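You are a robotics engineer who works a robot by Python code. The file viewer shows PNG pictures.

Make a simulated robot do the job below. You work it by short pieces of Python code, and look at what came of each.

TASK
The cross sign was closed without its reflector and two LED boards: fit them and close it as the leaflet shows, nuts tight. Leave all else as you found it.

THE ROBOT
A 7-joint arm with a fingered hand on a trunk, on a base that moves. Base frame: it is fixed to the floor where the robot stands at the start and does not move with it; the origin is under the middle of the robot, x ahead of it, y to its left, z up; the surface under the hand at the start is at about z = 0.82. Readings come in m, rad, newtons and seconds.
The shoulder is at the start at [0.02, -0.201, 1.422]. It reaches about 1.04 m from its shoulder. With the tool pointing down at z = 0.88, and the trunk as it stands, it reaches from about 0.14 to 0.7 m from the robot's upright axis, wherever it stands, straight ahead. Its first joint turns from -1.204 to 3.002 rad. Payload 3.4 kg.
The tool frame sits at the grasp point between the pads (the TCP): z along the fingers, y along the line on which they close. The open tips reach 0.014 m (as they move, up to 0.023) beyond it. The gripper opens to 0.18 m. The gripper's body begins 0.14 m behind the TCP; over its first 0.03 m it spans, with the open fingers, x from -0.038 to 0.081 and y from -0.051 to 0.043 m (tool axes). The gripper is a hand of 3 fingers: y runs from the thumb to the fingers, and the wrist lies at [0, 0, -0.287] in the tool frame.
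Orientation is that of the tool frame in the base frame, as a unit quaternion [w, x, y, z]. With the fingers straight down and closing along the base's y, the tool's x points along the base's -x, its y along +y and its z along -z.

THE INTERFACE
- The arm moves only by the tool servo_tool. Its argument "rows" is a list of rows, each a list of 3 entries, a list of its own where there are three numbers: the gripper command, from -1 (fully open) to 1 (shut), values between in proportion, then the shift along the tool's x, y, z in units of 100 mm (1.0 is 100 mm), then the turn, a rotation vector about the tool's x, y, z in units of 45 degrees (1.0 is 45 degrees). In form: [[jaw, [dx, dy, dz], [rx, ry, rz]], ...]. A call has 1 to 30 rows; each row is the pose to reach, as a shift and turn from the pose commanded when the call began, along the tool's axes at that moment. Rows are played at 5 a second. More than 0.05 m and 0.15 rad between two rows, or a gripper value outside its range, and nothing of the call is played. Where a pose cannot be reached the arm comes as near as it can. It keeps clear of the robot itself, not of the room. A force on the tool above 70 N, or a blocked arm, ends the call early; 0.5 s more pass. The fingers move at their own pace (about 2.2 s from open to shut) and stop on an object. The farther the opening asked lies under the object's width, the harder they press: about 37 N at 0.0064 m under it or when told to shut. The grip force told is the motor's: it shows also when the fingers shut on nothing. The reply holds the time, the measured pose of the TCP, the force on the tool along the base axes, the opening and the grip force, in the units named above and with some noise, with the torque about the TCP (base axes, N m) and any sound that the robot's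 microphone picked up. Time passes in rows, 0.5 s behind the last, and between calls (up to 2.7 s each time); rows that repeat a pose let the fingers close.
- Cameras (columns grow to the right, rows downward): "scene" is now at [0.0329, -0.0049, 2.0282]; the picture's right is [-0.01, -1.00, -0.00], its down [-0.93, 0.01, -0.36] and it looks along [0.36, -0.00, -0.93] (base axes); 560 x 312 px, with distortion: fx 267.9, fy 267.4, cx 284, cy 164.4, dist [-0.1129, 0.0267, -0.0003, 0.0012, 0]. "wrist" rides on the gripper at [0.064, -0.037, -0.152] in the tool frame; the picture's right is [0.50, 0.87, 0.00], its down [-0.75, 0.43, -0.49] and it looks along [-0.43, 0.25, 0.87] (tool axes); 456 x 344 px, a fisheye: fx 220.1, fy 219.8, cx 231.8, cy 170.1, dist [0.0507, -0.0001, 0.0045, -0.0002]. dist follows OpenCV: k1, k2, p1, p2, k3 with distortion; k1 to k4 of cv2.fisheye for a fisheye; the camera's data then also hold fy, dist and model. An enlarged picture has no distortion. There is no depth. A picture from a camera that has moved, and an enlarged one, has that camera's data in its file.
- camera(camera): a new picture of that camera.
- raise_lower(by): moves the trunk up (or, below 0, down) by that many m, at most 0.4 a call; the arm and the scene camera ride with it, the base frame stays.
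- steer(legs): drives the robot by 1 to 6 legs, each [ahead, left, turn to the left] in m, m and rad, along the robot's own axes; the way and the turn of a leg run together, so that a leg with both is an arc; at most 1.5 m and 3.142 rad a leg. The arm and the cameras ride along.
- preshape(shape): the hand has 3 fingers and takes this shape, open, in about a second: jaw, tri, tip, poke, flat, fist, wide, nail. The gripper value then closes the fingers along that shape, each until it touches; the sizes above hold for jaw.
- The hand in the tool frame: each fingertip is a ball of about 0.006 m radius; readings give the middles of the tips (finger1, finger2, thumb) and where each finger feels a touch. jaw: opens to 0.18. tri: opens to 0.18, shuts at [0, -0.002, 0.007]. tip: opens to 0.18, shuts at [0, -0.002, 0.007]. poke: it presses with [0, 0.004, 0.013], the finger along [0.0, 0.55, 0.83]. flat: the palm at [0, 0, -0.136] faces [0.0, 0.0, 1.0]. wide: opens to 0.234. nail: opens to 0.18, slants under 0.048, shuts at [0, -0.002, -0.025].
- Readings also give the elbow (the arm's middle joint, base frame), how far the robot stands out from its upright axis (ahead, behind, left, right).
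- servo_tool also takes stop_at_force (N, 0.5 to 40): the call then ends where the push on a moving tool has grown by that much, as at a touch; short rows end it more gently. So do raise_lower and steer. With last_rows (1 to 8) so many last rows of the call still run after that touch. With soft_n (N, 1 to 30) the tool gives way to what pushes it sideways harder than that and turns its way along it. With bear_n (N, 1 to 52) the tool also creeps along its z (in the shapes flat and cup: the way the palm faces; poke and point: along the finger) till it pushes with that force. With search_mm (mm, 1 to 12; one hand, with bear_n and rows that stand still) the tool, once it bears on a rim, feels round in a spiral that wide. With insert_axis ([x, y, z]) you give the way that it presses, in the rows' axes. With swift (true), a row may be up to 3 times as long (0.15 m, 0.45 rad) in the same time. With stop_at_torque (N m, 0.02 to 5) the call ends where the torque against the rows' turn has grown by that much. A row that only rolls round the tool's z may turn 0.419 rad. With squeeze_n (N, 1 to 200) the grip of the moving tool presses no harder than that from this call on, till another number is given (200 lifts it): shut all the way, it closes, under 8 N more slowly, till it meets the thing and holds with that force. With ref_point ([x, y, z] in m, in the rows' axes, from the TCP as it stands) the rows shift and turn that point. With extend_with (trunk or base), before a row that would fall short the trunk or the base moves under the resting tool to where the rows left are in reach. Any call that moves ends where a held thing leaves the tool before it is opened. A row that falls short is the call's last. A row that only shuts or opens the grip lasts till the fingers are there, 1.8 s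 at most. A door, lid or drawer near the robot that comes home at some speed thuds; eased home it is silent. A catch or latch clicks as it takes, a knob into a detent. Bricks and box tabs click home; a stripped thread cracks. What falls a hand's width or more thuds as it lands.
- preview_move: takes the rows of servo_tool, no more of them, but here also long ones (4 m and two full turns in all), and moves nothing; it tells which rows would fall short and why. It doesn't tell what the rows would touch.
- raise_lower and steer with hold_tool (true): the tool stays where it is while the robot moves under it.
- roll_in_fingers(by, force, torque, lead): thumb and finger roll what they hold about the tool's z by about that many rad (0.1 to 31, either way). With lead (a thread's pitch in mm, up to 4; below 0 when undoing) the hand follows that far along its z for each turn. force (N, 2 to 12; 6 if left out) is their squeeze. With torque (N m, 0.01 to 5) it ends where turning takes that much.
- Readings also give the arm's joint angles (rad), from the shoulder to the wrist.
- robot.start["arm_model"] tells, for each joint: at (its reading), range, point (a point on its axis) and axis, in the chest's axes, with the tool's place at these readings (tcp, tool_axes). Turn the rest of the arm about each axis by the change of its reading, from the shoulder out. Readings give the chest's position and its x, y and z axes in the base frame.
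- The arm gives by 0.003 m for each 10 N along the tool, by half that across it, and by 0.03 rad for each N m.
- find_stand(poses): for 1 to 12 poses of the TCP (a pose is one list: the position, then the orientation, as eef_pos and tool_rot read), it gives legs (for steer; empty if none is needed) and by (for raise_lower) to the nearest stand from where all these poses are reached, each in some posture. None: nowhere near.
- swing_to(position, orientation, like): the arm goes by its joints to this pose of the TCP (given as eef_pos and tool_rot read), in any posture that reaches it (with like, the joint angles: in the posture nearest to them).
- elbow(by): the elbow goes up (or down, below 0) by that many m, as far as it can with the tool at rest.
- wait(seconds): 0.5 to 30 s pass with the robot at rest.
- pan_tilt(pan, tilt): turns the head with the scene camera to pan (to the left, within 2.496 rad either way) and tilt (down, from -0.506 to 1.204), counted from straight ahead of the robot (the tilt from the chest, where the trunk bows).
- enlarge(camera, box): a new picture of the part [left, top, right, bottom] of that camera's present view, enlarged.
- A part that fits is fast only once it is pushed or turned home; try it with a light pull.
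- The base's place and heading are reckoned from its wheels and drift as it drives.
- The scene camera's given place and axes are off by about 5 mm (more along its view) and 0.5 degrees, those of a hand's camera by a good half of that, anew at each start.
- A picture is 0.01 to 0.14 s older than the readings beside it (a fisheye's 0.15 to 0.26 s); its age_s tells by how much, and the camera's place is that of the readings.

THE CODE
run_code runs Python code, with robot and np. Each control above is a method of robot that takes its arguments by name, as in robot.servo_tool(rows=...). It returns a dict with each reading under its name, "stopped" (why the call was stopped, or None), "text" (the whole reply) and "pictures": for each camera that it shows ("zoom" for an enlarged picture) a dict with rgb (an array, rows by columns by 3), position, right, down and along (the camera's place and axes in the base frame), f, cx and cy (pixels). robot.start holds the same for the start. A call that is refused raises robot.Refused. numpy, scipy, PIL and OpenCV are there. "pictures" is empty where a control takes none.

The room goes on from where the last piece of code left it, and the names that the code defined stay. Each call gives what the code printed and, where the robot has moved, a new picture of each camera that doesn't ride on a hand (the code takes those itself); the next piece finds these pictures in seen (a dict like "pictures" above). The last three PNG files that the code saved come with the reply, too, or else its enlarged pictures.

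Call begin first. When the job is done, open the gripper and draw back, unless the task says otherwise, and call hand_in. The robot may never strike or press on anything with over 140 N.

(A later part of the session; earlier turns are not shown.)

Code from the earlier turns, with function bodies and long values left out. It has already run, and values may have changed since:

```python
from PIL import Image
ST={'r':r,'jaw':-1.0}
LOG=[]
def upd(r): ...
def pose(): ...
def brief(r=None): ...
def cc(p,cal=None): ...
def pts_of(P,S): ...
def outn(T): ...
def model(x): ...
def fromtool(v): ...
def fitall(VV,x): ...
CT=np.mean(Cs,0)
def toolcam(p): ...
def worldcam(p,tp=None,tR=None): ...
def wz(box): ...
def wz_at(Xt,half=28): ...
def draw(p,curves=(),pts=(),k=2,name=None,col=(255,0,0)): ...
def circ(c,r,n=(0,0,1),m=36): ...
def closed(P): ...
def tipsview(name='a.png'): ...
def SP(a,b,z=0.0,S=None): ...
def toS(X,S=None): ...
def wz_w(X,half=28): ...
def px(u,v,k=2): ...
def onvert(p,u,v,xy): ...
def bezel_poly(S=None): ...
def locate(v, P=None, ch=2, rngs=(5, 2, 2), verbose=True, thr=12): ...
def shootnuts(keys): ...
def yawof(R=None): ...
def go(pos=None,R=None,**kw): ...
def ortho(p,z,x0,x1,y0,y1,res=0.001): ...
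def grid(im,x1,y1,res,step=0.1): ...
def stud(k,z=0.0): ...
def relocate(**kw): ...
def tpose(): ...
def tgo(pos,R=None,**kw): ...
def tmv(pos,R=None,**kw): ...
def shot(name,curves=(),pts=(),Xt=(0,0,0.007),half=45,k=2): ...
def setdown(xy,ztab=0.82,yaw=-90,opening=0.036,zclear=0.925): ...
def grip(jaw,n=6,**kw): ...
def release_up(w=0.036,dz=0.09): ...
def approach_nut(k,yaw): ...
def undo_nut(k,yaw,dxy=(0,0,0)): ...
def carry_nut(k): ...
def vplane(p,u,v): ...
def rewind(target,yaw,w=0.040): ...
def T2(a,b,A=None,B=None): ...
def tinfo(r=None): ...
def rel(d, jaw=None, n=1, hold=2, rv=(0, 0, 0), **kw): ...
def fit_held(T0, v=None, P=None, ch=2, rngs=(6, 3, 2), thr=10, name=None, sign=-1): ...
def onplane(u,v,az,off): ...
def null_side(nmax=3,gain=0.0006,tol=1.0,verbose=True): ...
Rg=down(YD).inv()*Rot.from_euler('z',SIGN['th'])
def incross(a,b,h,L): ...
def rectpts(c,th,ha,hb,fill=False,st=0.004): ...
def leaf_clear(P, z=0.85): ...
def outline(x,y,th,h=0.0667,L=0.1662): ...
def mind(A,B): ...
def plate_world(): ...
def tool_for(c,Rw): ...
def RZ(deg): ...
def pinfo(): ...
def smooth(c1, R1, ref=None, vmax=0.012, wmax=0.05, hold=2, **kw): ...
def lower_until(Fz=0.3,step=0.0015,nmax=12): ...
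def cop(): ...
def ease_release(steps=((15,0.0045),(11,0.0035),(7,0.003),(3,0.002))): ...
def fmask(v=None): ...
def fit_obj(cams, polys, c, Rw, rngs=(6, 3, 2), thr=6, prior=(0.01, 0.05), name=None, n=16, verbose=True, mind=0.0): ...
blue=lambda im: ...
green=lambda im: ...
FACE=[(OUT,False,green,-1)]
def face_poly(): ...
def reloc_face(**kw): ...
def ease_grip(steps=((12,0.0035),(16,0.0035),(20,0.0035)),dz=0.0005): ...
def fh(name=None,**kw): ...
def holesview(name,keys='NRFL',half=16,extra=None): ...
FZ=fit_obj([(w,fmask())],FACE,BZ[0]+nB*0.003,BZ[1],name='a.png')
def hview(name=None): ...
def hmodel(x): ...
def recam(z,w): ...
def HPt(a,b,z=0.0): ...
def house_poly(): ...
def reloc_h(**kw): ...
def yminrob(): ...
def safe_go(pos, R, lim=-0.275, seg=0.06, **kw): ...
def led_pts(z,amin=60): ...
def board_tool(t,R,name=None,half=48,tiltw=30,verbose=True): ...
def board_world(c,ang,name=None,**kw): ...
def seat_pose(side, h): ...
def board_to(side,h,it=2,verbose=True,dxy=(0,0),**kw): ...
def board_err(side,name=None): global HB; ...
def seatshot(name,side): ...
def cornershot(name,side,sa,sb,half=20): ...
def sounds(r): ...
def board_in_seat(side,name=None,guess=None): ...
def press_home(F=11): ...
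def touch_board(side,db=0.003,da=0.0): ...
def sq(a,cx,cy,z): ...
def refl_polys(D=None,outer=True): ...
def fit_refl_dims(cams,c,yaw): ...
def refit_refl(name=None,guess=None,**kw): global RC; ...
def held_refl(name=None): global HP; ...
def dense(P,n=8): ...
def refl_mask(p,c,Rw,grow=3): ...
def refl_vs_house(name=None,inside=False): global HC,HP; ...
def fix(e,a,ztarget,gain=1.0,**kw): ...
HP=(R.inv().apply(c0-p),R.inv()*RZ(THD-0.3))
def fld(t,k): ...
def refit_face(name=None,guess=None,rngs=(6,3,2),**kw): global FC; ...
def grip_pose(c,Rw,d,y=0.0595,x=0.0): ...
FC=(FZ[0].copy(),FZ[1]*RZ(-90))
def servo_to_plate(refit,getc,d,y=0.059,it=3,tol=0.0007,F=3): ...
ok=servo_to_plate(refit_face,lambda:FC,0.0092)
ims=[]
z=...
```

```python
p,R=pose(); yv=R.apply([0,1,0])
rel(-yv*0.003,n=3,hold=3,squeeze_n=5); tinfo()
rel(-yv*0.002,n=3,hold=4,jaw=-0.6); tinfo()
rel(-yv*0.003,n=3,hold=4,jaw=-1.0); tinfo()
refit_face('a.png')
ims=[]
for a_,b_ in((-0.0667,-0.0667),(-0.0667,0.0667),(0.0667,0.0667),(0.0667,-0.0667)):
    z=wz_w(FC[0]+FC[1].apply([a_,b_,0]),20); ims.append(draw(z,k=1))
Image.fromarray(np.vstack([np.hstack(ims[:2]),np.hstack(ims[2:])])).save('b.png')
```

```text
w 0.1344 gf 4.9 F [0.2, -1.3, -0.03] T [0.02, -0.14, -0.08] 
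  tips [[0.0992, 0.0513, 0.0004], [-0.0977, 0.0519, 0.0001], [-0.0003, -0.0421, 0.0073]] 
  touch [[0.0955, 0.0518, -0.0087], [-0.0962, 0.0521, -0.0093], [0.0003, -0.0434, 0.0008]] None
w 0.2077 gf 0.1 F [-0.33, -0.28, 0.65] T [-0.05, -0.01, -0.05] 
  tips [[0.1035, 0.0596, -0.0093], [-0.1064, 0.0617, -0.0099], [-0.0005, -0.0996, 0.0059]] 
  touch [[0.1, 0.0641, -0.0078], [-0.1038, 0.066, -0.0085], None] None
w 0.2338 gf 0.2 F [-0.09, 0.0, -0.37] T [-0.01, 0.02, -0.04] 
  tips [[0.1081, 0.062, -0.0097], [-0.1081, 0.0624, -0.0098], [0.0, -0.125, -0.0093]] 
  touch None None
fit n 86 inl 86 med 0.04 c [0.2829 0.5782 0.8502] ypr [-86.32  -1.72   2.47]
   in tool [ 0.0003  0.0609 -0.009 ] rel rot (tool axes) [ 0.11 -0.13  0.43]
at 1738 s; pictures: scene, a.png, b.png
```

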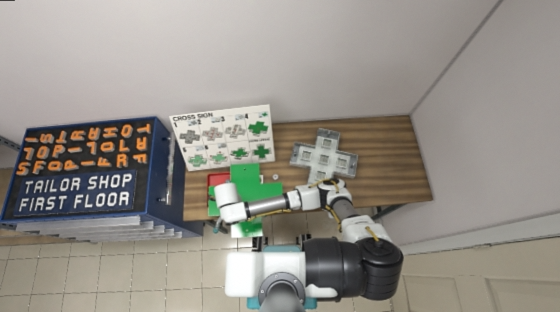

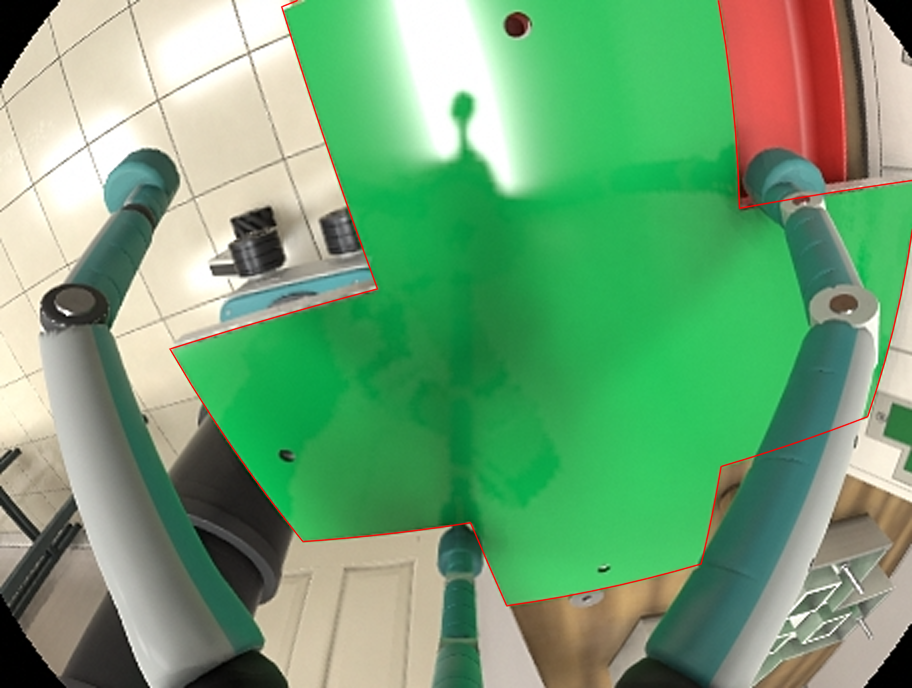

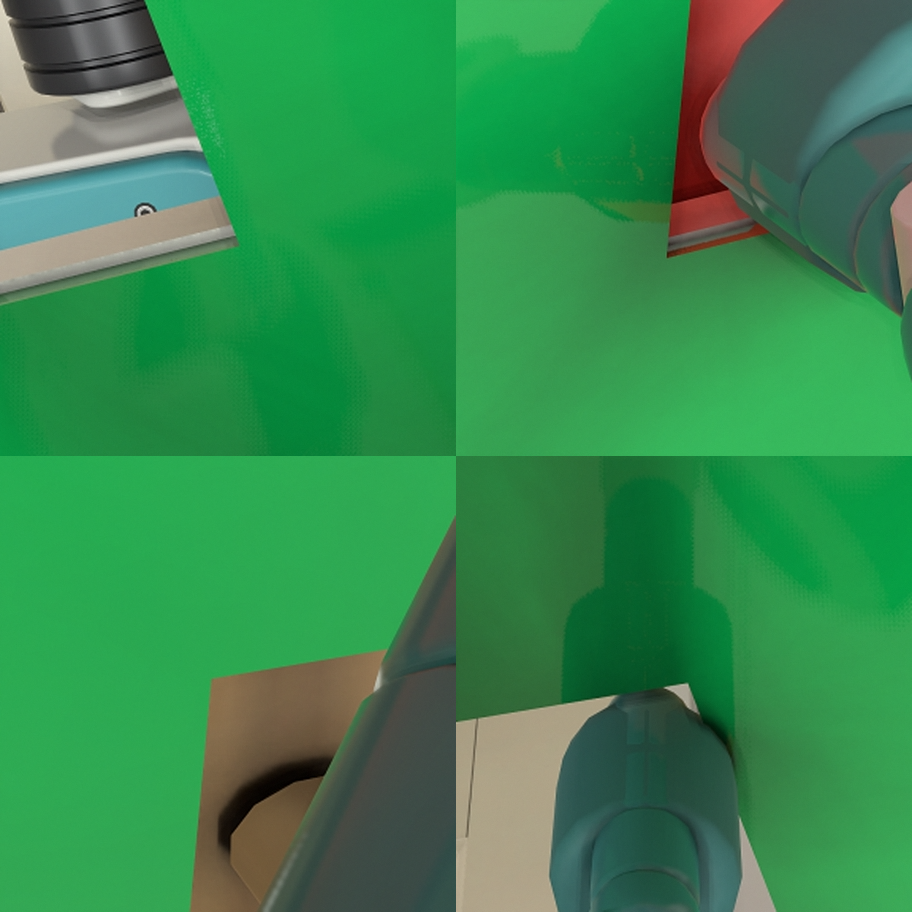

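```python
ok=servo_to_plate(refit_face,lambda:FC,0.0095,y=0.058)
for jw in(-0.96,-0.92,-0.88,-0.84,-0.80):
    r=grip(jw,4,squeeze_n=8); print(jw,end=' '); tinfo()
    if r['gripper_force']>5: break
refit_face()
```

```text
fit n 87 inl 87 med 0.04 c [0.2831 0.5784 0.8512] ypr [-86.27  -1.79   2.44]
   in tool [-0.0003  0.058  -0.0098] rel rot (tool axes) [ 0.04 -0.11 -0.13]
-0.96 w 0.2288 gf 0.1 F [-0.26, 0.06, 0.16] T [0.0, -0.02, -0.01] 
  tips [[0.1054, 0.0601, -0.0088], [-0.1057, 0.0611, -0.0091], [0.0003, -0.1221, -0.0084]] 
  touch [[0.1011, 0.0635, -0.0099], [-0.1022, 0.0652, -0.0097], None] None
-0.92 w 0.2251 gf 0.1 F [-0.75, 0.47, 0.21] T [0.04, -0.02, -0.11] 
  tips [[0.1032, 0.059, -0.0074], [-0.1034, 0.0595, -0.0077], [0.0001, -0.1194, -0.007]] 
  touch [[0.0994, 0.0634, -0.0102], [-0.1006, 0.0614, -0.0094], None] None
-0.88 w 0.2207 gf 0.1 F [-0.39, -0.34, 0.82] T [-0.02, -0.07, -0.03] 
  tips [[0.1019, 0.0582, -0.0071], [-0.1021, 0.0597, -0.0074], [0.0005, -0.1157, -0.0061]] 
  touch [[0.0984, 0.0582, -0.0098], [-0.0978, 0.0577, -0.0096], None] None
-0.84 w 0.2187 gf 7.8 F [0.69, -0.99, 1.2] T [-0.06, -0.12, -0.04] 
  tips [[0.1006, 0.0543, -0.0048], [-0.1004, 0.0543, -0.0059], [0.0, -0.1035, 0.0005]] 
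  touch [[0.0968, 0.0539, -0.0092], [-0.098, 0.0541, -0.0094], None] None
fit n 80 inl 80 med 0.03 c [0.2808 0.5816 0.8511] ypr [-86.41  -1.86   2.54]
   in tool [ 0.0004  0.0539 -0.0089] rel rot (tool axes) [ 0.1  -0.09  0.12]
at 1746 s; pictures: scene
```

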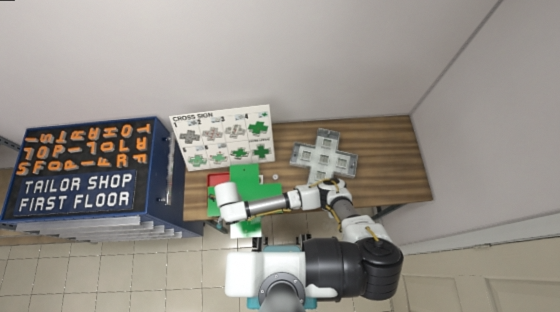

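```python
p,R=pose(); yv=R.apply([0,1,0])
rel(yv*0.003,n=2,hold=3,jaw=-0.7); tinfo()
r=rel(yv*0.0045+[0,0,0.0008],n=3,hold=4,squeeze_n=14,jaw=1.0); tinfo()
if r['width']>0.175 and r['gripper_force']>10:
    null_side(tol=0.8); refit_face()
    for i in range(4):
        r=rel([0,0,0.0015],n=1,hold=5); print(r['eef_pos'],r['mean force'],r['ft_torque'],r['width'],r['gripper_force'],r.get('touch'),sounds(r))
        if r['stopped']: break
    refit_face('a.png'); tinfo()
    z=wz_w(FC[0]+FC[1].apply([-0.0667,-0.0667,0]),25); draw(z,name='b.png')
```

```text
w 0.2183 gf 7.9 F [-1.1, 0.8, 2.61] T [-0.12, -0.11, -0.09] 
  tips [[0.1003, 0.0518, -0.0049], [-0.0999, 0.0523, -0.0057], [0.0, -0.1035, 0.0005]] 
  touch [[0.0973, 0.0528, -0.01], [-0.0964, 0.0532, -0.0098], None] None
w 0.1824 gf 13.8 F [0.32, -1.29, 5.94] T [-0.19, -0.41, -0.12] 
  tips [[0.0992, 0.0455, 0.0009], [-0.0999, 0.0451, -0.0002], [0.0001, -0.0744, 0.0123]] 
  touch [[0.0961, 0.0448, -0.0056], [-0.097, 0.0453, -0.0067], None] None
w 0.1817 gf 14.1 F [0.58, -1.06, 9.27] T [-0.25, -0.29, -0.04] 
  tips [[0.0994, 0.0447, 0.0012], [-0.0993, 0.0427, 0.0019], [0.0001, -0.0744, 0.0123]] 
  touch [[0.0957, 0.0439, -0.0054], [-0.0969, 0.043, -0.0063], None] None
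   [0.2491, 0.6075, 0.8467]
fit n 73 inl 73 med 0.04 c [0.2817 0.5789 0.8512] ypr [-86.75  -1.89   2.57]
   in tool [ 0.0004  0.0433 -0.0041] rel rot (tool axes) [ 0.82 -0.23  0.23]
[0.2488, 0.6086, 0.846] [0.3, -0.83, 7.91] [-0.22, -0.27, -0.09] 0.1816 13.6 [[0.0957, 0.0426, -0.0055], [-0.0965, 0.0426, -0.006], None] []
[0.2486, 0.6068, 0.847] [0.67, -0.75, 5.57] [-0.14, -0.19, -0.06] 0.1814 13.8 [[0.0961, 0.0427, -0.0048], [-0.0969, 0.0437, -0.0051], None] []
[0.2496, 0.6082, 0.8488] [1.01, -0.83, 3.96] [-0.09, -0.16, -0.04] 0.1809 14.3 [[0.0968, 0.0422, -0.0049], [-0.0958, 0.0417, -0.0049], None] []
[0.248, 0.6086, 0.8493] [1.03, -1.26, 1.23] [0.0, -0.03, -0.04] 0.1773 13.5 [[0.0987, 0.0437, -0.0027], [-0.096, 0.043, -0.004], None] []
fit n 72 inl 72 med 0.03 c [0.2798 0.5815 0.8514] ypr [-86.82  -1.93   2.45]
   in tool [ 0.0009  0.0418 -0.0021] rel rot (tool axes) [-0.   -0.12  0.32]
w 0.1773 gf 14.0 F [1.21, -1.42, 1.4] T [0.01, -0.07, -0.06] 
  tips [[0.0966, 0.0422, 0.0026], [-0.0971, 0.0412, 0.0027], [-0.0003, -0.0722, 0.0133]] 
  touch [[0.098, 0.0439, -0.0029], [-0.0971, 0.0421, -0.0038], None] None
at 1764 s; pictures: scene, a.png, b.png
```

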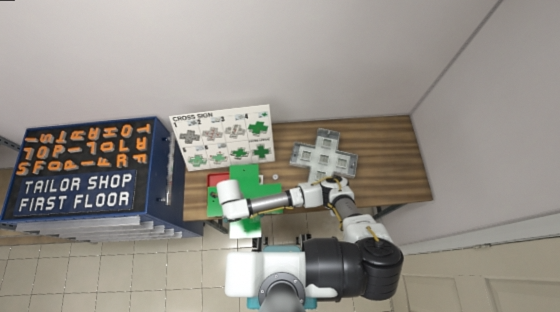

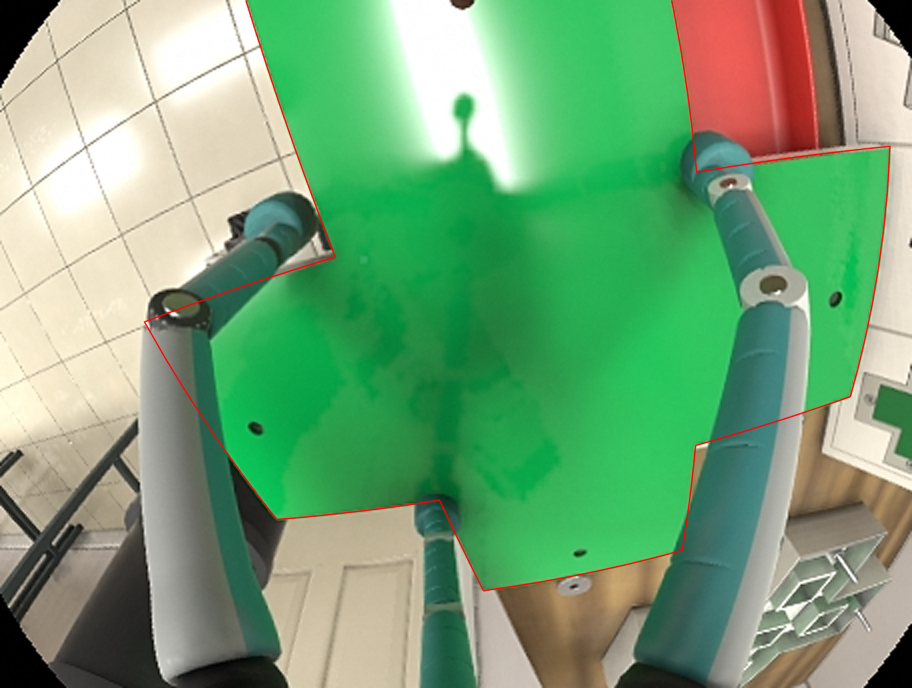

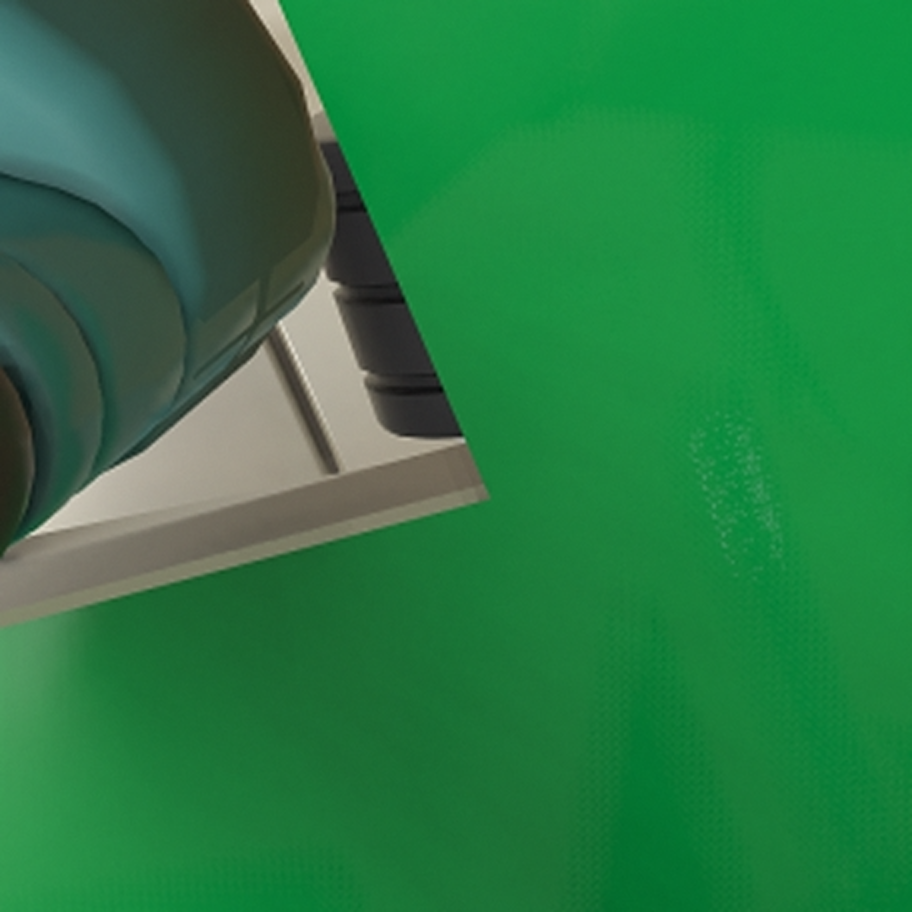

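```python
null_side(tol=0.8)
for i in range(4):
    r=rel([0,0,0.0015],n=1,hold=5); print(r['eef_pos'],r['mean force'],r['ft_torque'],r['width'],r['gripper_force'],r.get('touch'),sounds(r))
    if r['stopped'] or r['gripper_force']<5: break
refit_face('a.png'); tinfo()
z=wz_w(FC[0]+FC[1].apply([-0.0667,-0.0667,0]),25); draw(z,name='b.png')
```

```text
w 0.1773 gf 14.2 F [0.1, -0.03, 2.03] T [-0.01, -0.11, -0.02] 
  tips [[0.0967, 0.0414, 0.0024], [-0.0971, 0.0412, 0.0027], [-0.0003, -0.0722, 0.0133]] 
  touch [[0.0977, 0.044, -0.0033], [-0.0978, 0.0442, -0.003], None] None
   [0.2475, 0.6094, 0.8494]
[0.2483, 0.6083, 0.8487] [-0.16, -0.25, -0.3] [0.08, -0.02, -0.02] 0.1772 14.0 [[0.0981, 0.0438, -0.003], [-0.0986, 0.044, -0.0035], None] []
[0.2482, 0.6084, 0.8492] [0.22, -0.19, -2.76] [0.09, 0.09, 0.01] 0.1768 13.7 [[0.0986, 0.0435, -0.0029], [-0.0979, 0.0441, -0.0034], None] []
[0.2477, 0.6087, 0.8516] [-0.11, -0.01, -3.77] [0.13, 0.12, -0.01] 0.1767 13.9 [[0.0982, 0.0426, -0.0024], [-0.0983, 0.0425, -0.0027], None] []
[0.2486, 0.6081, 0.8536] [0.41, 0.14, -3.3] [0.08, 0.11, -0.04] 0.1767 14.0 [[0.0974, 0.0435, -0.002], [-0.0983, 0.0429, -0.0029], None] []
fit n 73 inl 73 med 0.05 c [0.2797 0.5817 0.8544] ypr [-86.49  -2.42   1.78]
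   in tool [ 0.0007  0.0409 -0.0013] rel rot (tool axes) [-1.33 -0.27  0.17]
w 0.1767 gf 14.2 F [0.33, -0.02, -3.37] T [0.13, 0.13, -0.04] 
  tips [[0.0972, 0.0394, 0.0031], [-0.097, 0.0396, 0.0031], [-0.0003, -0.0722, 0.0133]] 
  touch [[0.0978, 0.0438, -0.0016], [-0.0977, 0.0427, -0.0024], None] None
at 1777 s; pictures: scene, a.png, b.png
```

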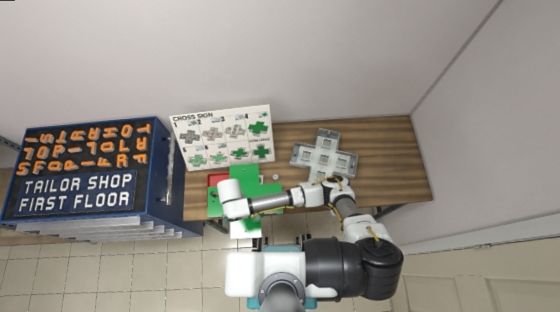

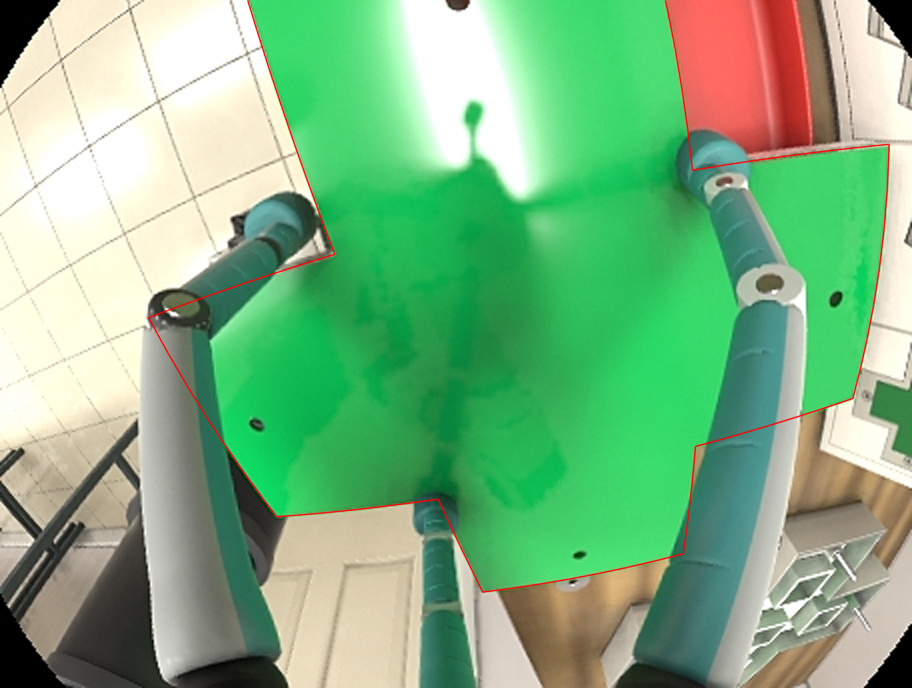

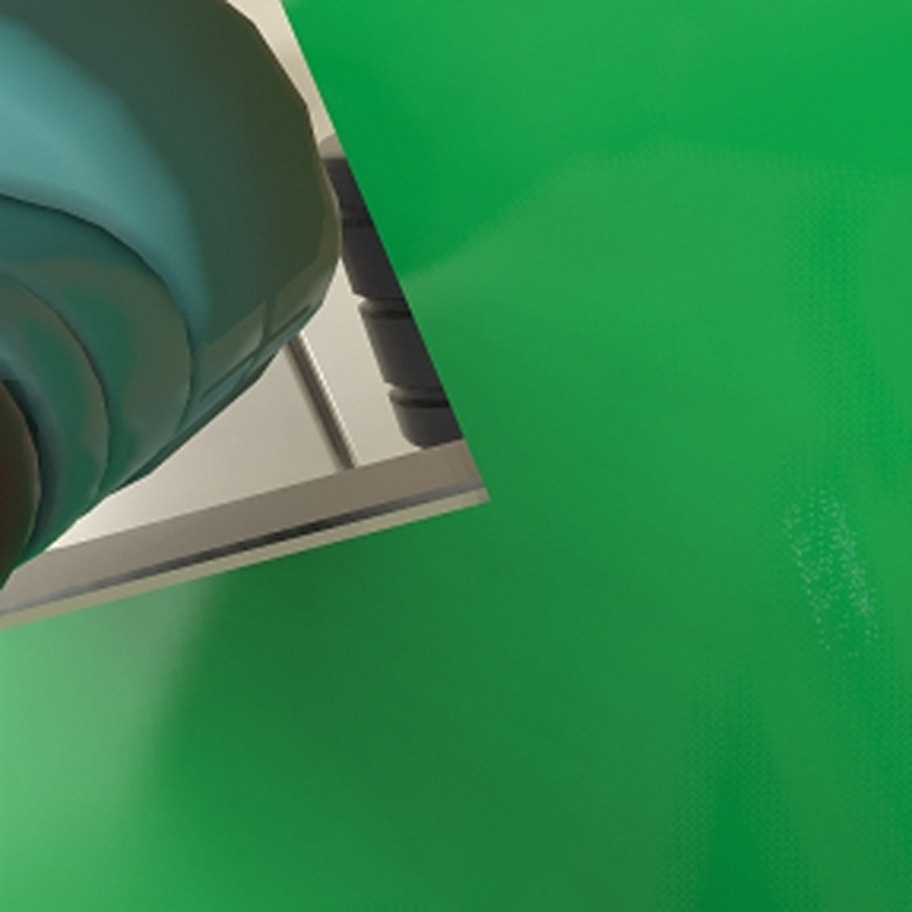

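```python
def gaps(name):
    ims=[]
    for a_,b_ in((-0.0667,-0.09),(-0.0667,0.115)):
        z=wz_w(FC[0]+FC[1].apply([a_,b_,-0.003]),18); ims.append(draw(z,k=1))
    Image.fromarray(np.hstack(ims)).save(name)
r=upd(robot.wait(seconds=2)); print(r['mean force'])
gaps('b.png')
for i in range(2):
    r=rel([0,0,0.0015],n=1,hold=7); print(r['eef_pos'],r['mean force'],r['ft_torque'],r['width'],r['gripper_force'],r.get('touch'),sounds(r))
refit_face(); gaps('c.png')
```

```text
[-0.08, 0.01, -3.08]
[0.2485, 0.6085, 0.8544] [0.08, -0.06, -2.25] [0.06, 0.1, 0.01] 0.1767 14.1 [[0.0985, 0.0421, -0.0031], [-0.0983, 0.0428, -0.0037], None] []
[0.2485, 0.6063, 0.8568] [0.08, -0.11, -2.29] [0.06, 0.07, -0.02] 0.1767 13.6 [[0.0976, 0.0427, -0.0021], [-0.0989, 0.043, -0.0034], None] []
fit n 74 inl 74 med 0.04 c [0.2796 0.5794 0.8575] ypr [-86.63  -3.21   0.86]
   in tool [ 0.0005  0.041  -0.001 ] rel rot (tool axes) [-2.37 -0.23  0.16]
at 1790 s; pictures: scene, b.png, c.png
```

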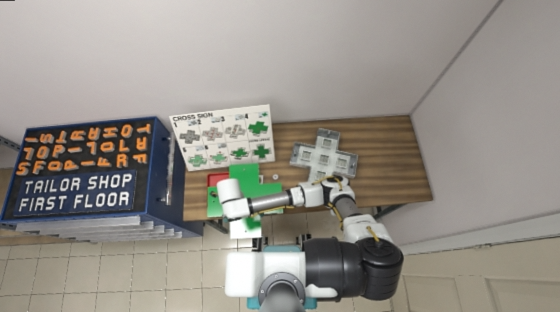

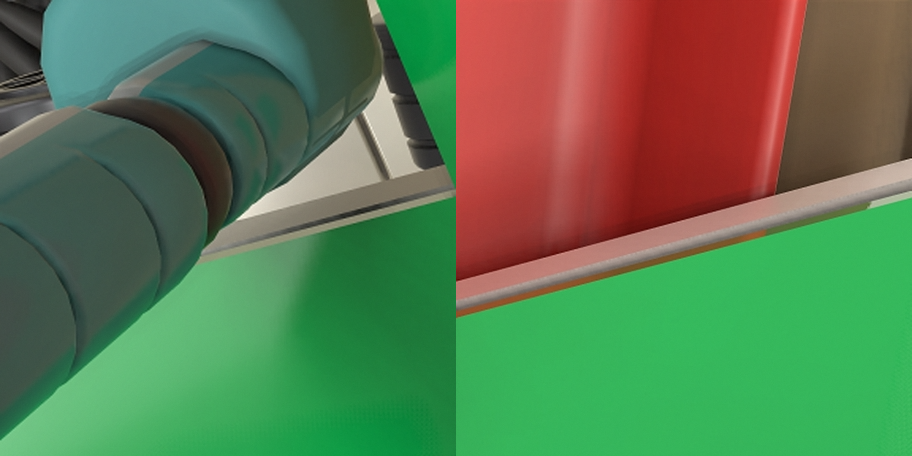

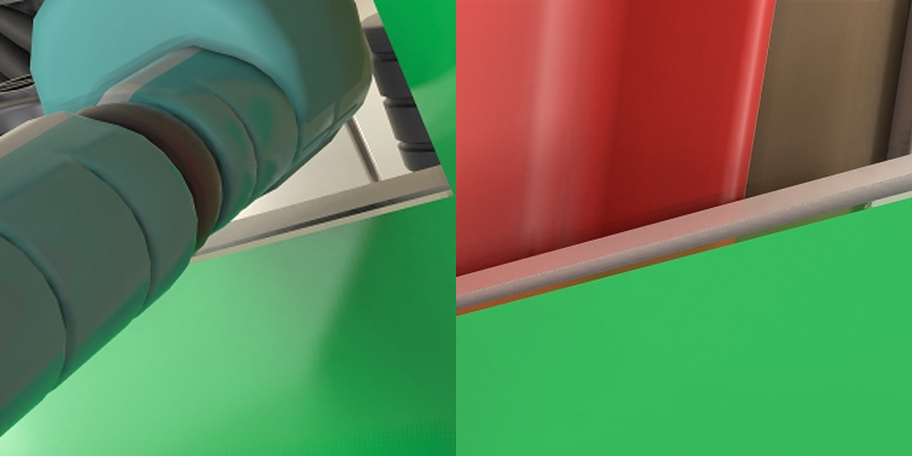

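```python
def held_face(name=None):
    global HP,FC
    v=hview(); p,R=pose()
    FC=fit_obj([v],FACE,p+R.apply(HP[0]),R*HP[1],name=name,thr=6,rngs=(6,3,2),verbose=False)
    HP=(R.inv().apply(FC[0]-p),R.inv()*FC[1]); r=ST['r']
    print('held',HP[0],'rel',np.degrees((HP[1]*Rg.inv()).as_rotvec()).round(2),'| world',FC[0],FC[1].as_euler('zyx',degrees=True).round(2),'F',r['mean force'],'w',r['width'],r['gripper_force'],r.get('touch')); return v
p,R=pose(); HP=(R.inv().apply(FC[0]-p),R.inv()*FC[1])
Rb=FZ[1]*RZ(-91.5)
for dz in(0.003,0.004,0.006):
    r=smooth(FC[0]+[0,0,dz],Rb,HP,vmax=0.002,wmax=0.012); held_face()
upd(robot.wait(seconds=3)); held_face('a.png'); tinfo()
```

```text
held [ 0.0005  0.041  -0.0008] rel [-3.21 -0.26  0.17] | world [0.2792 0.5807 0.8604] [-86.4   -2.41   2.29] F [0.04, -0.04, -2.52] w 0.1767 14.2 [[0.0981, 0.0426, -0.0022], [-0.098, 0.0432, -0.0029], None]
held [ 0.0004  0.0411 -0.0006] rel [-3.23 -0.26  0.14] | world [0.2783 0.5809 0.8632] [-86.36  -2.18   2.55] F [-0.15, -0.01, -2.93] w 0.1767 14.0 [[0.0977, 0.0426, -0.0024], [-0.0975, 0.043, -0.0016], None]
held [ 0.0004  0.0411 -0.0005] rel [-3.22 -0.26  0.14] | world [0.2793 0.5824 0.8687] [-85.7   -1.98   2.74] F [-0.19, -0.46, -2.53] w 0.1767 14.2 [[0.0981, 0.0425, -0.0022], [-0.0979, 0.0432, -0.002], None]
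held [ 0.0005  0.041  -0.0003] rel [-3.23 -0.28  0.13] | world [0.2792 0.5826 0.8686] [-85.69  -1.97   2.73] F [-0.11, 0.47, -2.84] w 0.1766 13.9 [[0.0977, 0.0424, -0.0017], [-0.0982, 0.0434, -0.0023], None]
w 0.1766 gf 13.9 F [-0.11, 0.47, -2.84] T [0.06, 0.09, -0.03] 
  tips [[0.0972, 0.0394, 0.0031], [-0.097, 0.0396, 0.0031], [-0.0003, -0.0722, 0.0133]] 
  touch [[0.0977, 0.0424, -0.0017], [-0.0982, 0.0434, -0.0023], None] None
at 1807 s; pictures: scene, a.png
```

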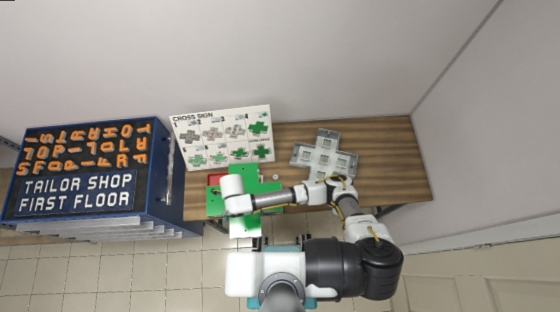

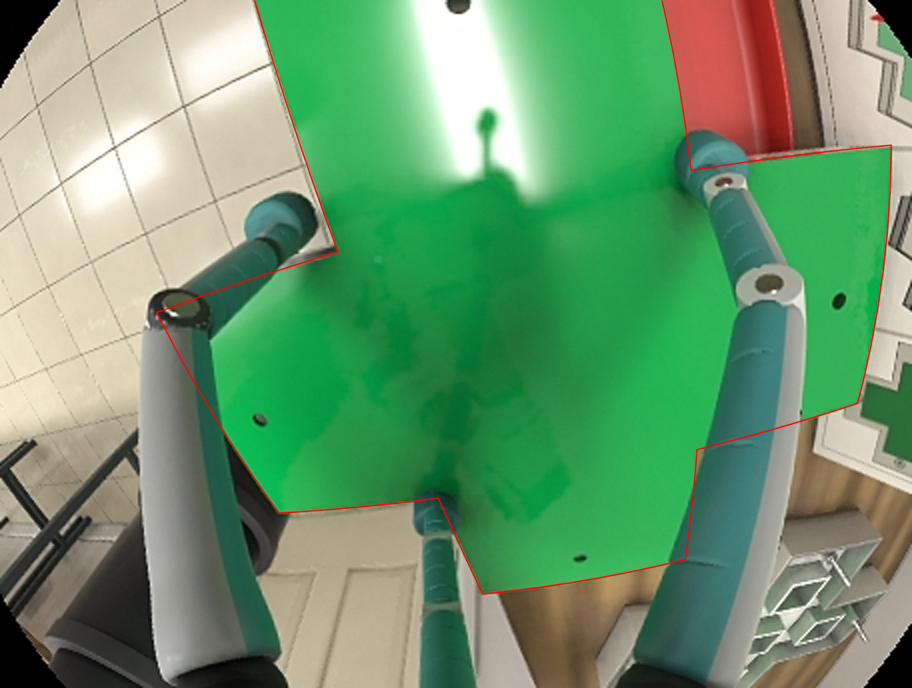

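```python
r=smooth(FC[0]+[0,0,-0.005],FC[1],HP,vmax=0.002); held_face()
z0=HP[0][2]
for i in range(6):
    upd(robot.wait(seconds=4)); print(ST['r']['clock'],end=' '); held_face()
    if HP[0][2]-z0>0.0015: break
tinfo()
```

```text
held [ 0.0004  0.041  -0.0001] rel [-3.25 -0.27  0.13] | world [0.2798 0.5817 0.8642] [-85.69  -1.99   2.72] F [0.15, -0.15, -2.59] w 0.1766 14.0 [[0.0982, 0.0431, -0.0013], [-0.098, 0.0434, -0.0014], None]
1816.7 held [0.0004 0.041  0.0002] rel [-3.25 -0.25  0.12] | world [0.2798 0.5817 0.8639] [-85.68  -2.01   2.73] F [0.07, -0.04, -2.08] w 0.1766 13.9 [[0.0976, 0.0432, -0.001], [-0.0979, 0.0428, -0.0022], None]
1822.7 held [0.0003 0.0411 0.0006] rel [-3.31 -0.23  0.11] | world [0.2798 0.5817 0.8636] [-85.67  -2.07   2.71] F [0.05, 0.15, -2.6] w 0.1766 14.2 [[0.0985, 0.0428, -0.0007], [-0.0985, 0.0433, -0.001], None]
1828.8 held [0.0003 0.041  0.0009] rel [-3.36 -0.2   0.1 ] | world [0.2798 0.5817 0.8633] [-85.66  -2.12   2.7 ] F [0.16, 0.19, -2.7] w 0.1766 14.1 [[0.0978, 0.0426, -0.0003], [-0.0985, 0.0429, -0.0006], None]
1834.8 held [0.0003 0.041  0.0013] rel [-3.39 -0.17  0.12] | world [0.2798 0.5819 0.8629] [-85.68  -2.17   2.7 ] F [0.35, 0.19, -2.29] w 0.1766 14.2 [[0.0979, 0.0429, -0.0001], [-0.0976, 0.0431, -0.0007], None]
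1840.9 held [0.0003 0.0409 0.0016] rel [-3.46 -0.14  0.09] | world [0.2797 0.5818 0.8626] [-85.65  -2.24   2.68] F [0.13, 0.14, -2.25] w 0.1766 14.0 [[0.0968, 0.0433, -0.0003], [-0.0976, 0.0431, 0.0], None]
w 0.1766 gf 14.0 F [0.13, 0.14, -2.25] T [0.07, 0.09, -0.05] 
  tips [[0.0957, 0.0397, 0.0042], [-0.097, 0.0396, 0.0031], [-0.0003, -0.0722, 0.0133]] 
  touch [[0.0968, 0.0433, -0.0003], [-0.0976, 0.0431, 0.0], None] None
at 1843 s; pictures: scene
```

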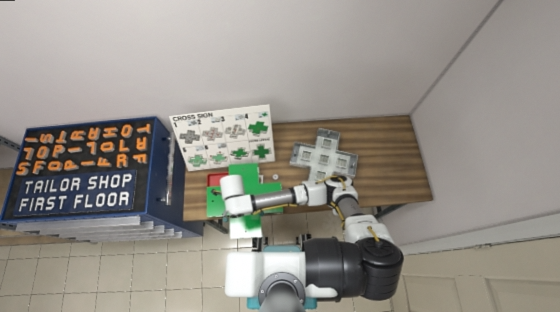

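```python
Rb=FZ[1]*RZ(-91.8); av=Rb.apply([1,0,0]); bv=Rb.apply([0,1,0])
c_seat=np.array([0.2798,0.5815,0.8513])-0.045*av+0.001*bv; print(c_seat)
r=smooth([0.2798,0.5817,0.868],Rb,HP,vmax=0.004,hold=0)
r=smooth(c_seat+[0,0,0.0165],Rb,HP,vmax=0.008,hold=0,stop_at_force=2.5)
if not r['stopped']:
    held_face()
    r=smooth(c_seat+[0,0,0.003],Rb,HP,vmax=0.003,hold=2,stop_at_force=2.5); held_face()
    r=lower_until(Fz=-0.3,step=0.0015,nmax=6)
held_face('a.png')
```

```text
[0.2781 0.6264 0.8533]
held [0.0001 0.0411 0.0019] rel [-3.48 -0.02  0.09] | world [0.2767 0.6274 0.8706] [-86.94  -2.02   2.56] F [0.04, 0.09, -2.24] w 0.1766 13.9 [[0.0979, 0.0427, -0.0007], [-0.0982, 0.0431, -0.0005], None]
held [0.0001 0.0411 0.002 ] rel [-3.46 -0.02  0.09] | world [0.2789 0.6259 0.8561] [-86.43  -1.71   2.97] F [-0.34, -0.32, -2.76] w 0.1766 13.8 [[0.0969, 0.0431, 0.0008], [-0.0984, 0.0434, 0.0001], None]
  z 0.8582 F [-0.08, 0.04, -2.36] T [0.03, 0.04, -0.03] 
  z 0.8576 F [-0.02, -0.35, -0.4] T [-0.05, 0.02, -0.02] 
  z 0.8574 F [-0.19, -0.6, 3.35] T [-0.17, -0.06, -0.04] 
held [-0.0001  0.0412  0.0019] rel [-3.36 -0.03  0.07] | world [0.2781 0.6249 0.8529] [-86.3   -1.87   2.51] F [-0.45, -0.8, 3.24] w 0.1766 13.8 [[0.0964, 0.0425, 0.0011], [-0.0976, 0.0433, -0.0003], None]
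at 1861 s; pictures: scene, a.png
```

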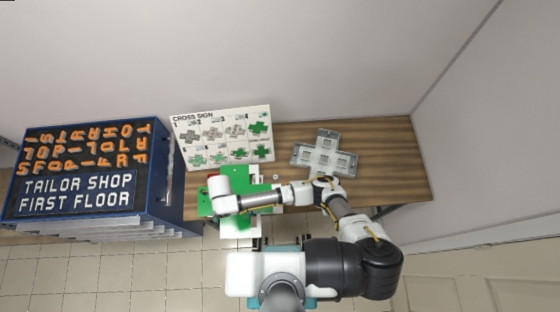

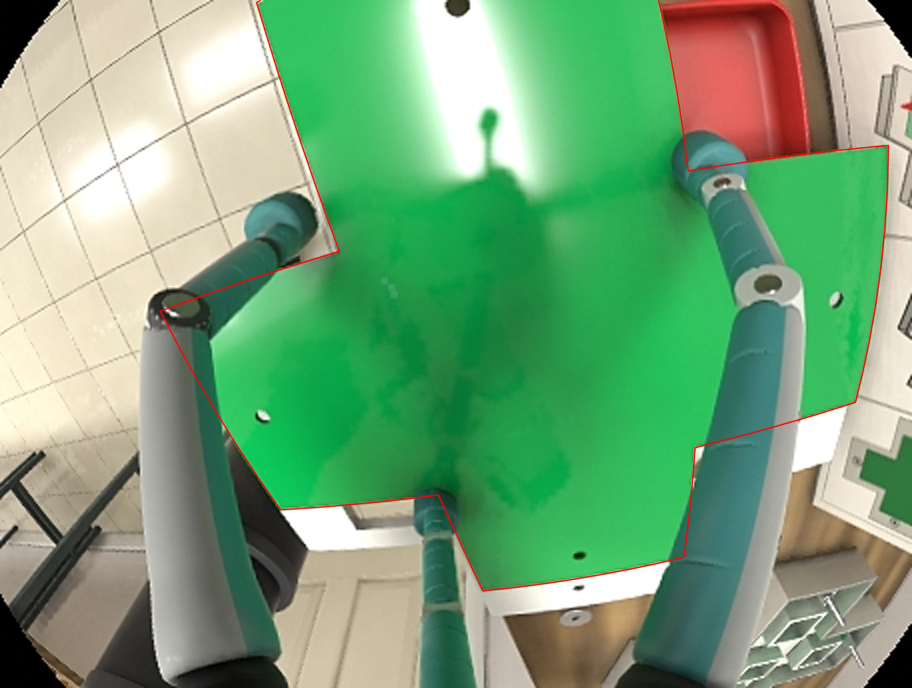

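```python
def null3(Fz=0.5,nmax=4,tol=1.0,gxy=0.0007,gz=0.0004):
    for i in range(nmax):
        F=np.array(ST['r']['mean force']); e=F-[0,0,Fz]
        if np.hypot(*e[:2])<tol and abs(e[2])<1.5*tol: break
        rel([e[0]*gxy,e[1]*gxy,np.clip(e[2]*gz,-0.002,0.002)],n=1,hold=3)
for n_,d in((11,0.003),(8,0.004),(5,0.004),(3,0.002)):
    p,R=pose(); yv=R.apply([0,1,0])
    r=rel(-yv*d+[0,0,-0.0005],n=3,hold=3,squeeze_n=n_); tinfo(); null3(); held_face()
    if ST['r']['gripper_force']<1: break
tinfo()
```

```text
w 0.1788 gf 10.9 F [1.24, -0.99, 3.42] T [-0.12, -0.07, -0.01] 
  tips [[0.0956, 0.0418, 0.004], [-0.098, 0.0422, 0.0042], [-0.0005, -0.076, 0.0133]] 
  touch [[0.0973, 0.0438, 0.0002], [-0.0974, 0.044, -0.0002], None] None
held [-0.0001  0.0423  0.002 ] rel [-3.66 -0.1   0.03] | world [0.2787 0.6256 0.8531] [-86.37  -1.9    2.56] F [-0.77, -0.34, -0.66] w 0.1793 10.7 [[0.0965, 0.0443, -0.0004], [-0.098, 0.0441, -0.0003], None]
w 0.1792 gf 8.2 F [-0.3, -0.31, -1.07] T [0.01, 0.08, 0.03] 
  tips [[0.0962, 0.0429, 0.0042], [-0.0982, 0.0431, 0.0023], [0.0002, -0.0813, 0.0113]] 
  touch [[0.0971, 0.0452, -0.0002], [-0.0979, 0.0464, 0.0002], None] None
held [0.     0.0437 0.0019] rel [-3.54 -0.07  0.03] | world [0.2757 0.6288 0.8547] [-86.37  -1.88   2.56] F [-0.01, -0.17, 1.33] w 0.1798 7.9 [[0.0962, 0.0443, 0.0], [-0.0976, 0.0454, 0.0003], None]
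w 0.1807 gf 5.0 F [0.2, -0.28, -0.5] T [0.03, 0.13, 0.02] 
  tips [[0.0975, 0.0458, 0.0034], [-0.0974, 0.0464, 0.003], [-0.0008, -0.087, 0.0101]] 
  touch [[0.0971, 0.0485, -0.0016], [-0.0979, 0.0489, -0.0006], None] None
held [0.0005 0.0463 0.0013] rel [-3.69 -0.01  0.13] | world [0.2752 0.6292 0.853 ] [-86.37  -1.87   2.56] F [0.27, 0.01, -0.73] w 0.1803 5.2 [[0.0971, 0.0476, -0.0011], [-0.098, 0.0474, -0.0005], None]
w 0.1808 gf 2.9 F [-0.08, -0.94, 1.15] T [-0.08, 0.03, -0.03] 
  tips [[0.0968, 0.0481, 0.0023], [-0.0966, 0.0484, 0.0017], [0.0001, -0.0899, 0.0094]] 
  touch [[0.0969, 0.05, -0.0012], [-0.0978, 0.0503, -0.0007], None] None
held [0.0004 0.0482 0.0009] rel [-3.54 -0.04  0.16] | world [0.2753 0.63   0.852 ] [-86.5   -1.9    2.58] F [-0.42, -0.67, 1.13] w 0.1808 3.0 [[0.0966, 0.0498, -0.0014], [-0.0983, 0.0501, -0.0009], None]
w 0.1808 gf 3.0 F [-0.42, -0.67, 1.13] T [-0.1, 0.03, -0.01] 
  tips [[0.0968, 0.0481, 0.0023], [-0.0966, 0.0484, 0.0017], [0.0001, -0.0899, 0.0094]] 
  touch [[0.0966, 0.0498, -0.0014], [-0.0983, 0.0501, -0.0009], None] None
at 1882 s; pictures: scene
```

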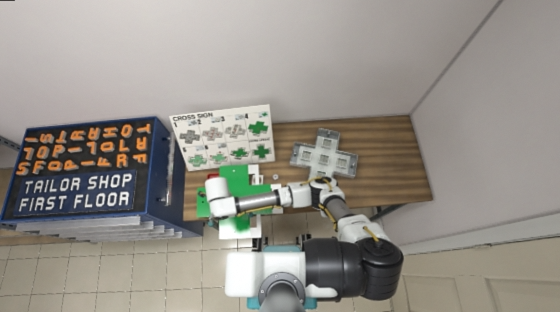

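```python
p,R=pose(); yv=R.apply([0,1,0])
rel(-yv*0.006,n=3,hold=3,jaw=-0.7); tinfo()
rel(-yv*0.003,n=2,hold=4,jaw=-1.0); tinfo()
refit_face('a.png'); brief()
z=wz_w(FC[0]+FC[1].apply([0.0667,-0.075,0]),35); draw(z,name='b.png')
```

```text
w 0.1991 gf 0.0 F [-0.02, 0.0, -2.74] T [0.04, 0.13, 0.01] 
  tips [[0.0968, 0.0548, -0.0011], [-0.0973, 0.0553, -0.0016], [0.0001, -0.1057, 0.0021]] 
  touch [[0.098, 0.0585, -0.0034], [-0.0982, 0.0577, -0.0025], None] None
w 0.2333 gf 0.0 F [-0.12, -0.15, -0.11] T [0.01, -0.01, 0.0] 
  tips [[0.1075, 0.0633, -0.0107], [-0.1077, 0.0616, -0.0106], [-0.0002, -0.124, -0.0087]] 
  touch None None
fit n 94 inl 94 med 0.04 c [0.2801 0.6261 0.8531] ypr [-86.19  -1.44   2.53]
   in tool [-0.      0.063   0.0006] rel rot (tool axes) [-3.33 -0.43 -0.14]
t 1887.7 pos [0.2328 0.6675 0.858 ] ypr [-131.3    0.8    5.1] F [-0.7, -1.3, -0.3] T [0.0, -0.02, 0.0] w 0.2333 gf 0.1 stop None
   q [0.707, -0.079, -1.672, 1.735, 0.707, -1.6, 2.519] elbow [0.2295, 0.2762, 1.1252] out [0.393, 0.275, 0.342, 0.269]
   > mean force: [0.19, 0.09, -0.42]
at 1888 s; pictures: scene, a.png, b.png
```

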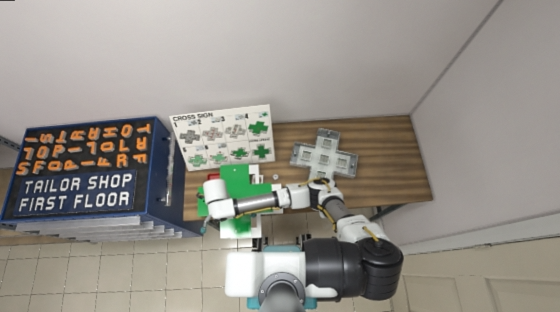

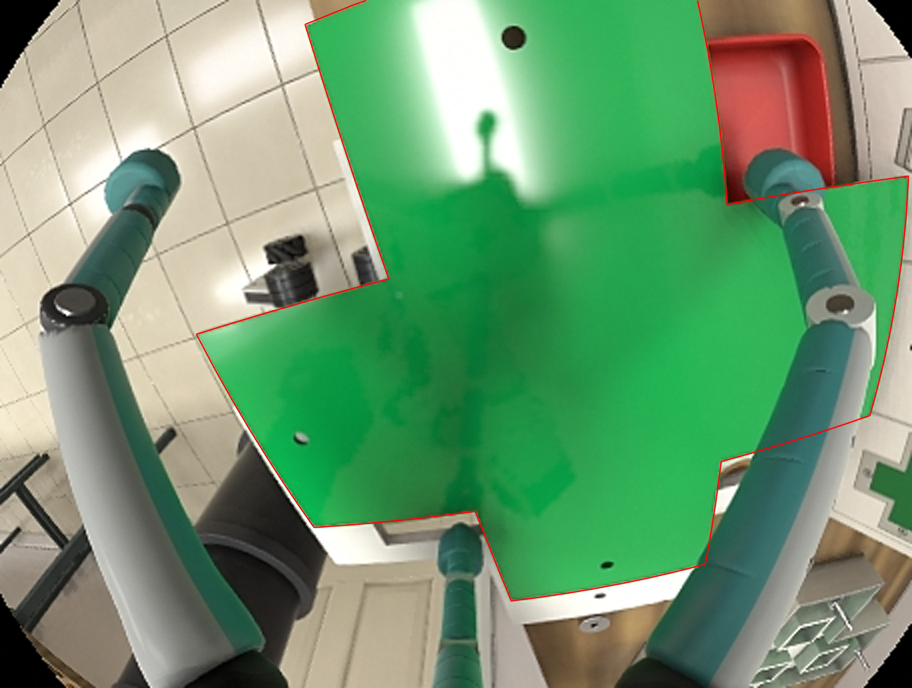

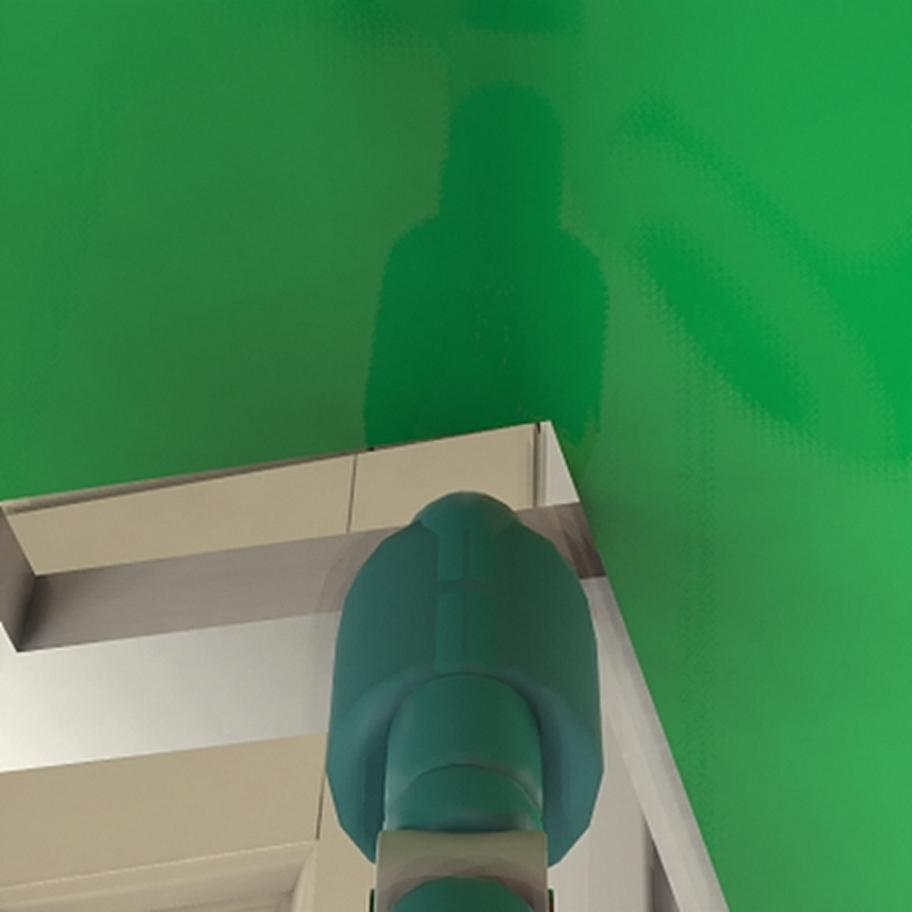

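```python
ok=servo_to_plate(refit_face,lambda:FC,0.003,y=0.058,it=2) and servo_to_plate(refit_face,lambda:FC,0.012,y=0.058)
tinfo()
if ok:
    for jw in(-0.92,-0.88,-0.84,-0.81):
        r=grip(jw,4,squeeze_n=8); print(jw,end=' '); tinfo()
        if r['gripper_force']>5: break
    if r['gripper_force']>5:
        p,R=pose(); yv=R.apply([0,1,0])
        rel(yv*0.003,n=2,hold=3,jaw=-0.7); tinfo()
        r=rel(yv*0.0035+[0,0,0.0005],n=3,hold=4,squeeze_n=12,jaw=1.0); tinfo()
    refit_face('a.png')
```

```text
fit n 91 inl 90 med 0.04 c [0.2801 0.6268 0.8532] ypr [-85.98  -1.48   2.38]
   in tool [ 0.0001  0.0583 -0.0024] rel rot (tool axes) [ 0.13 -0.14  0.04]
fit n 84 inl 84 med 0.04 c [0.2807 0.6259 0.8525] ypr [-86.08  -1.51   2.4 ]
   in tool [-0.0004  0.0582 -0.012 ] rel rot (tool axes) [ 0.12 -0.11  0.04]
w 0.2334 gf 0.0 F [-0.15, -0.28, -0.36] T [0.0, -0.01, -0.01] 
  tips [[0.1085, 0.0622, -0.0099], [-0.1083, 0.0616, -0.0101], [-0.0002, -0.124, -0.0087]] 
  touch None None
-0.92 w 0.2235 gf 0.1 F [-0.09, -0.23, -0.09] T [0.0, 0.02, 0.02] 
  tips [[0.1027, 0.0593, -0.0088], [-0.1033, 0.0597, -0.0083], [-0.0004, -0.1193, -0.0071]] 
  touch [[0.0973, 0.0596, -0.0142], [-0.0992, 0.059, -0.0139], None] None
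-0.88 w 0.2192 gf 0.2 F [-0.23, 0.19, 0.37] T [-0.1, 0.06, 0.01] 
  tips [[0.1032, 0.0591, -0.0063], [-0.1036, 0.0588, -0.0069], [0.0, -0.1152, -0.0056]] 
  touch [[0.0986, 0.0598, -0.0133], [-0.0984, 0.0588, -0.0131], None] None
-0.84 w 0.2181 gf 8.0 F [0.54, -0.87, 1.78] T [-0.16, -0.03, -0.02] 
  tips [[0.1024, 0.0549, -0.0068], [-0.1011, 0.0541, -0.0055], [-0.0004, -0.1039, -0.0012]] 
  touch [[0.098, 0.0548, -0.0126], [-0.0977, 0.0535, -0.0113], None] None
w 0.218 gf 8.1 F [-0.66, 0.95, 2.28] T [-0.22, 0.0, -0.01] 
  tips [[0.1032, 0.0532, -0.0071], [-0.1004, 0.0529, -0.0049], [-0.0004, -0.1039, -0.0012]] 
  touch [[0.0992, 0.0534, -0.0119], [-0.0964, 0.0531, -0.0117], None] None
w 0.186 gf 11.8 F [-1.69, 0.67, 3.9] T [-0.13, -0.2, -0.01] 
  tips [[0.1025, 0.051, -0.0063], [-0.0998, 0.0489, -0.004], [0.0001, -0.0981, 0.0009]] 
  touch [[0.0983, 0.0511, -0.0121], [-0.0967, 0.0498, -0.011], None] None
fit n 79 inl 79 med 0.04 c [0.2804 0.6279 0.8534] ypr [-86.57  -1.65   2.51]
   in tool [ 0.0009  0.0499 -0.0101] rel rot (tool axes) [0.36 0.31 0.54]
at 1901 s; pictures: scene, a.png
```

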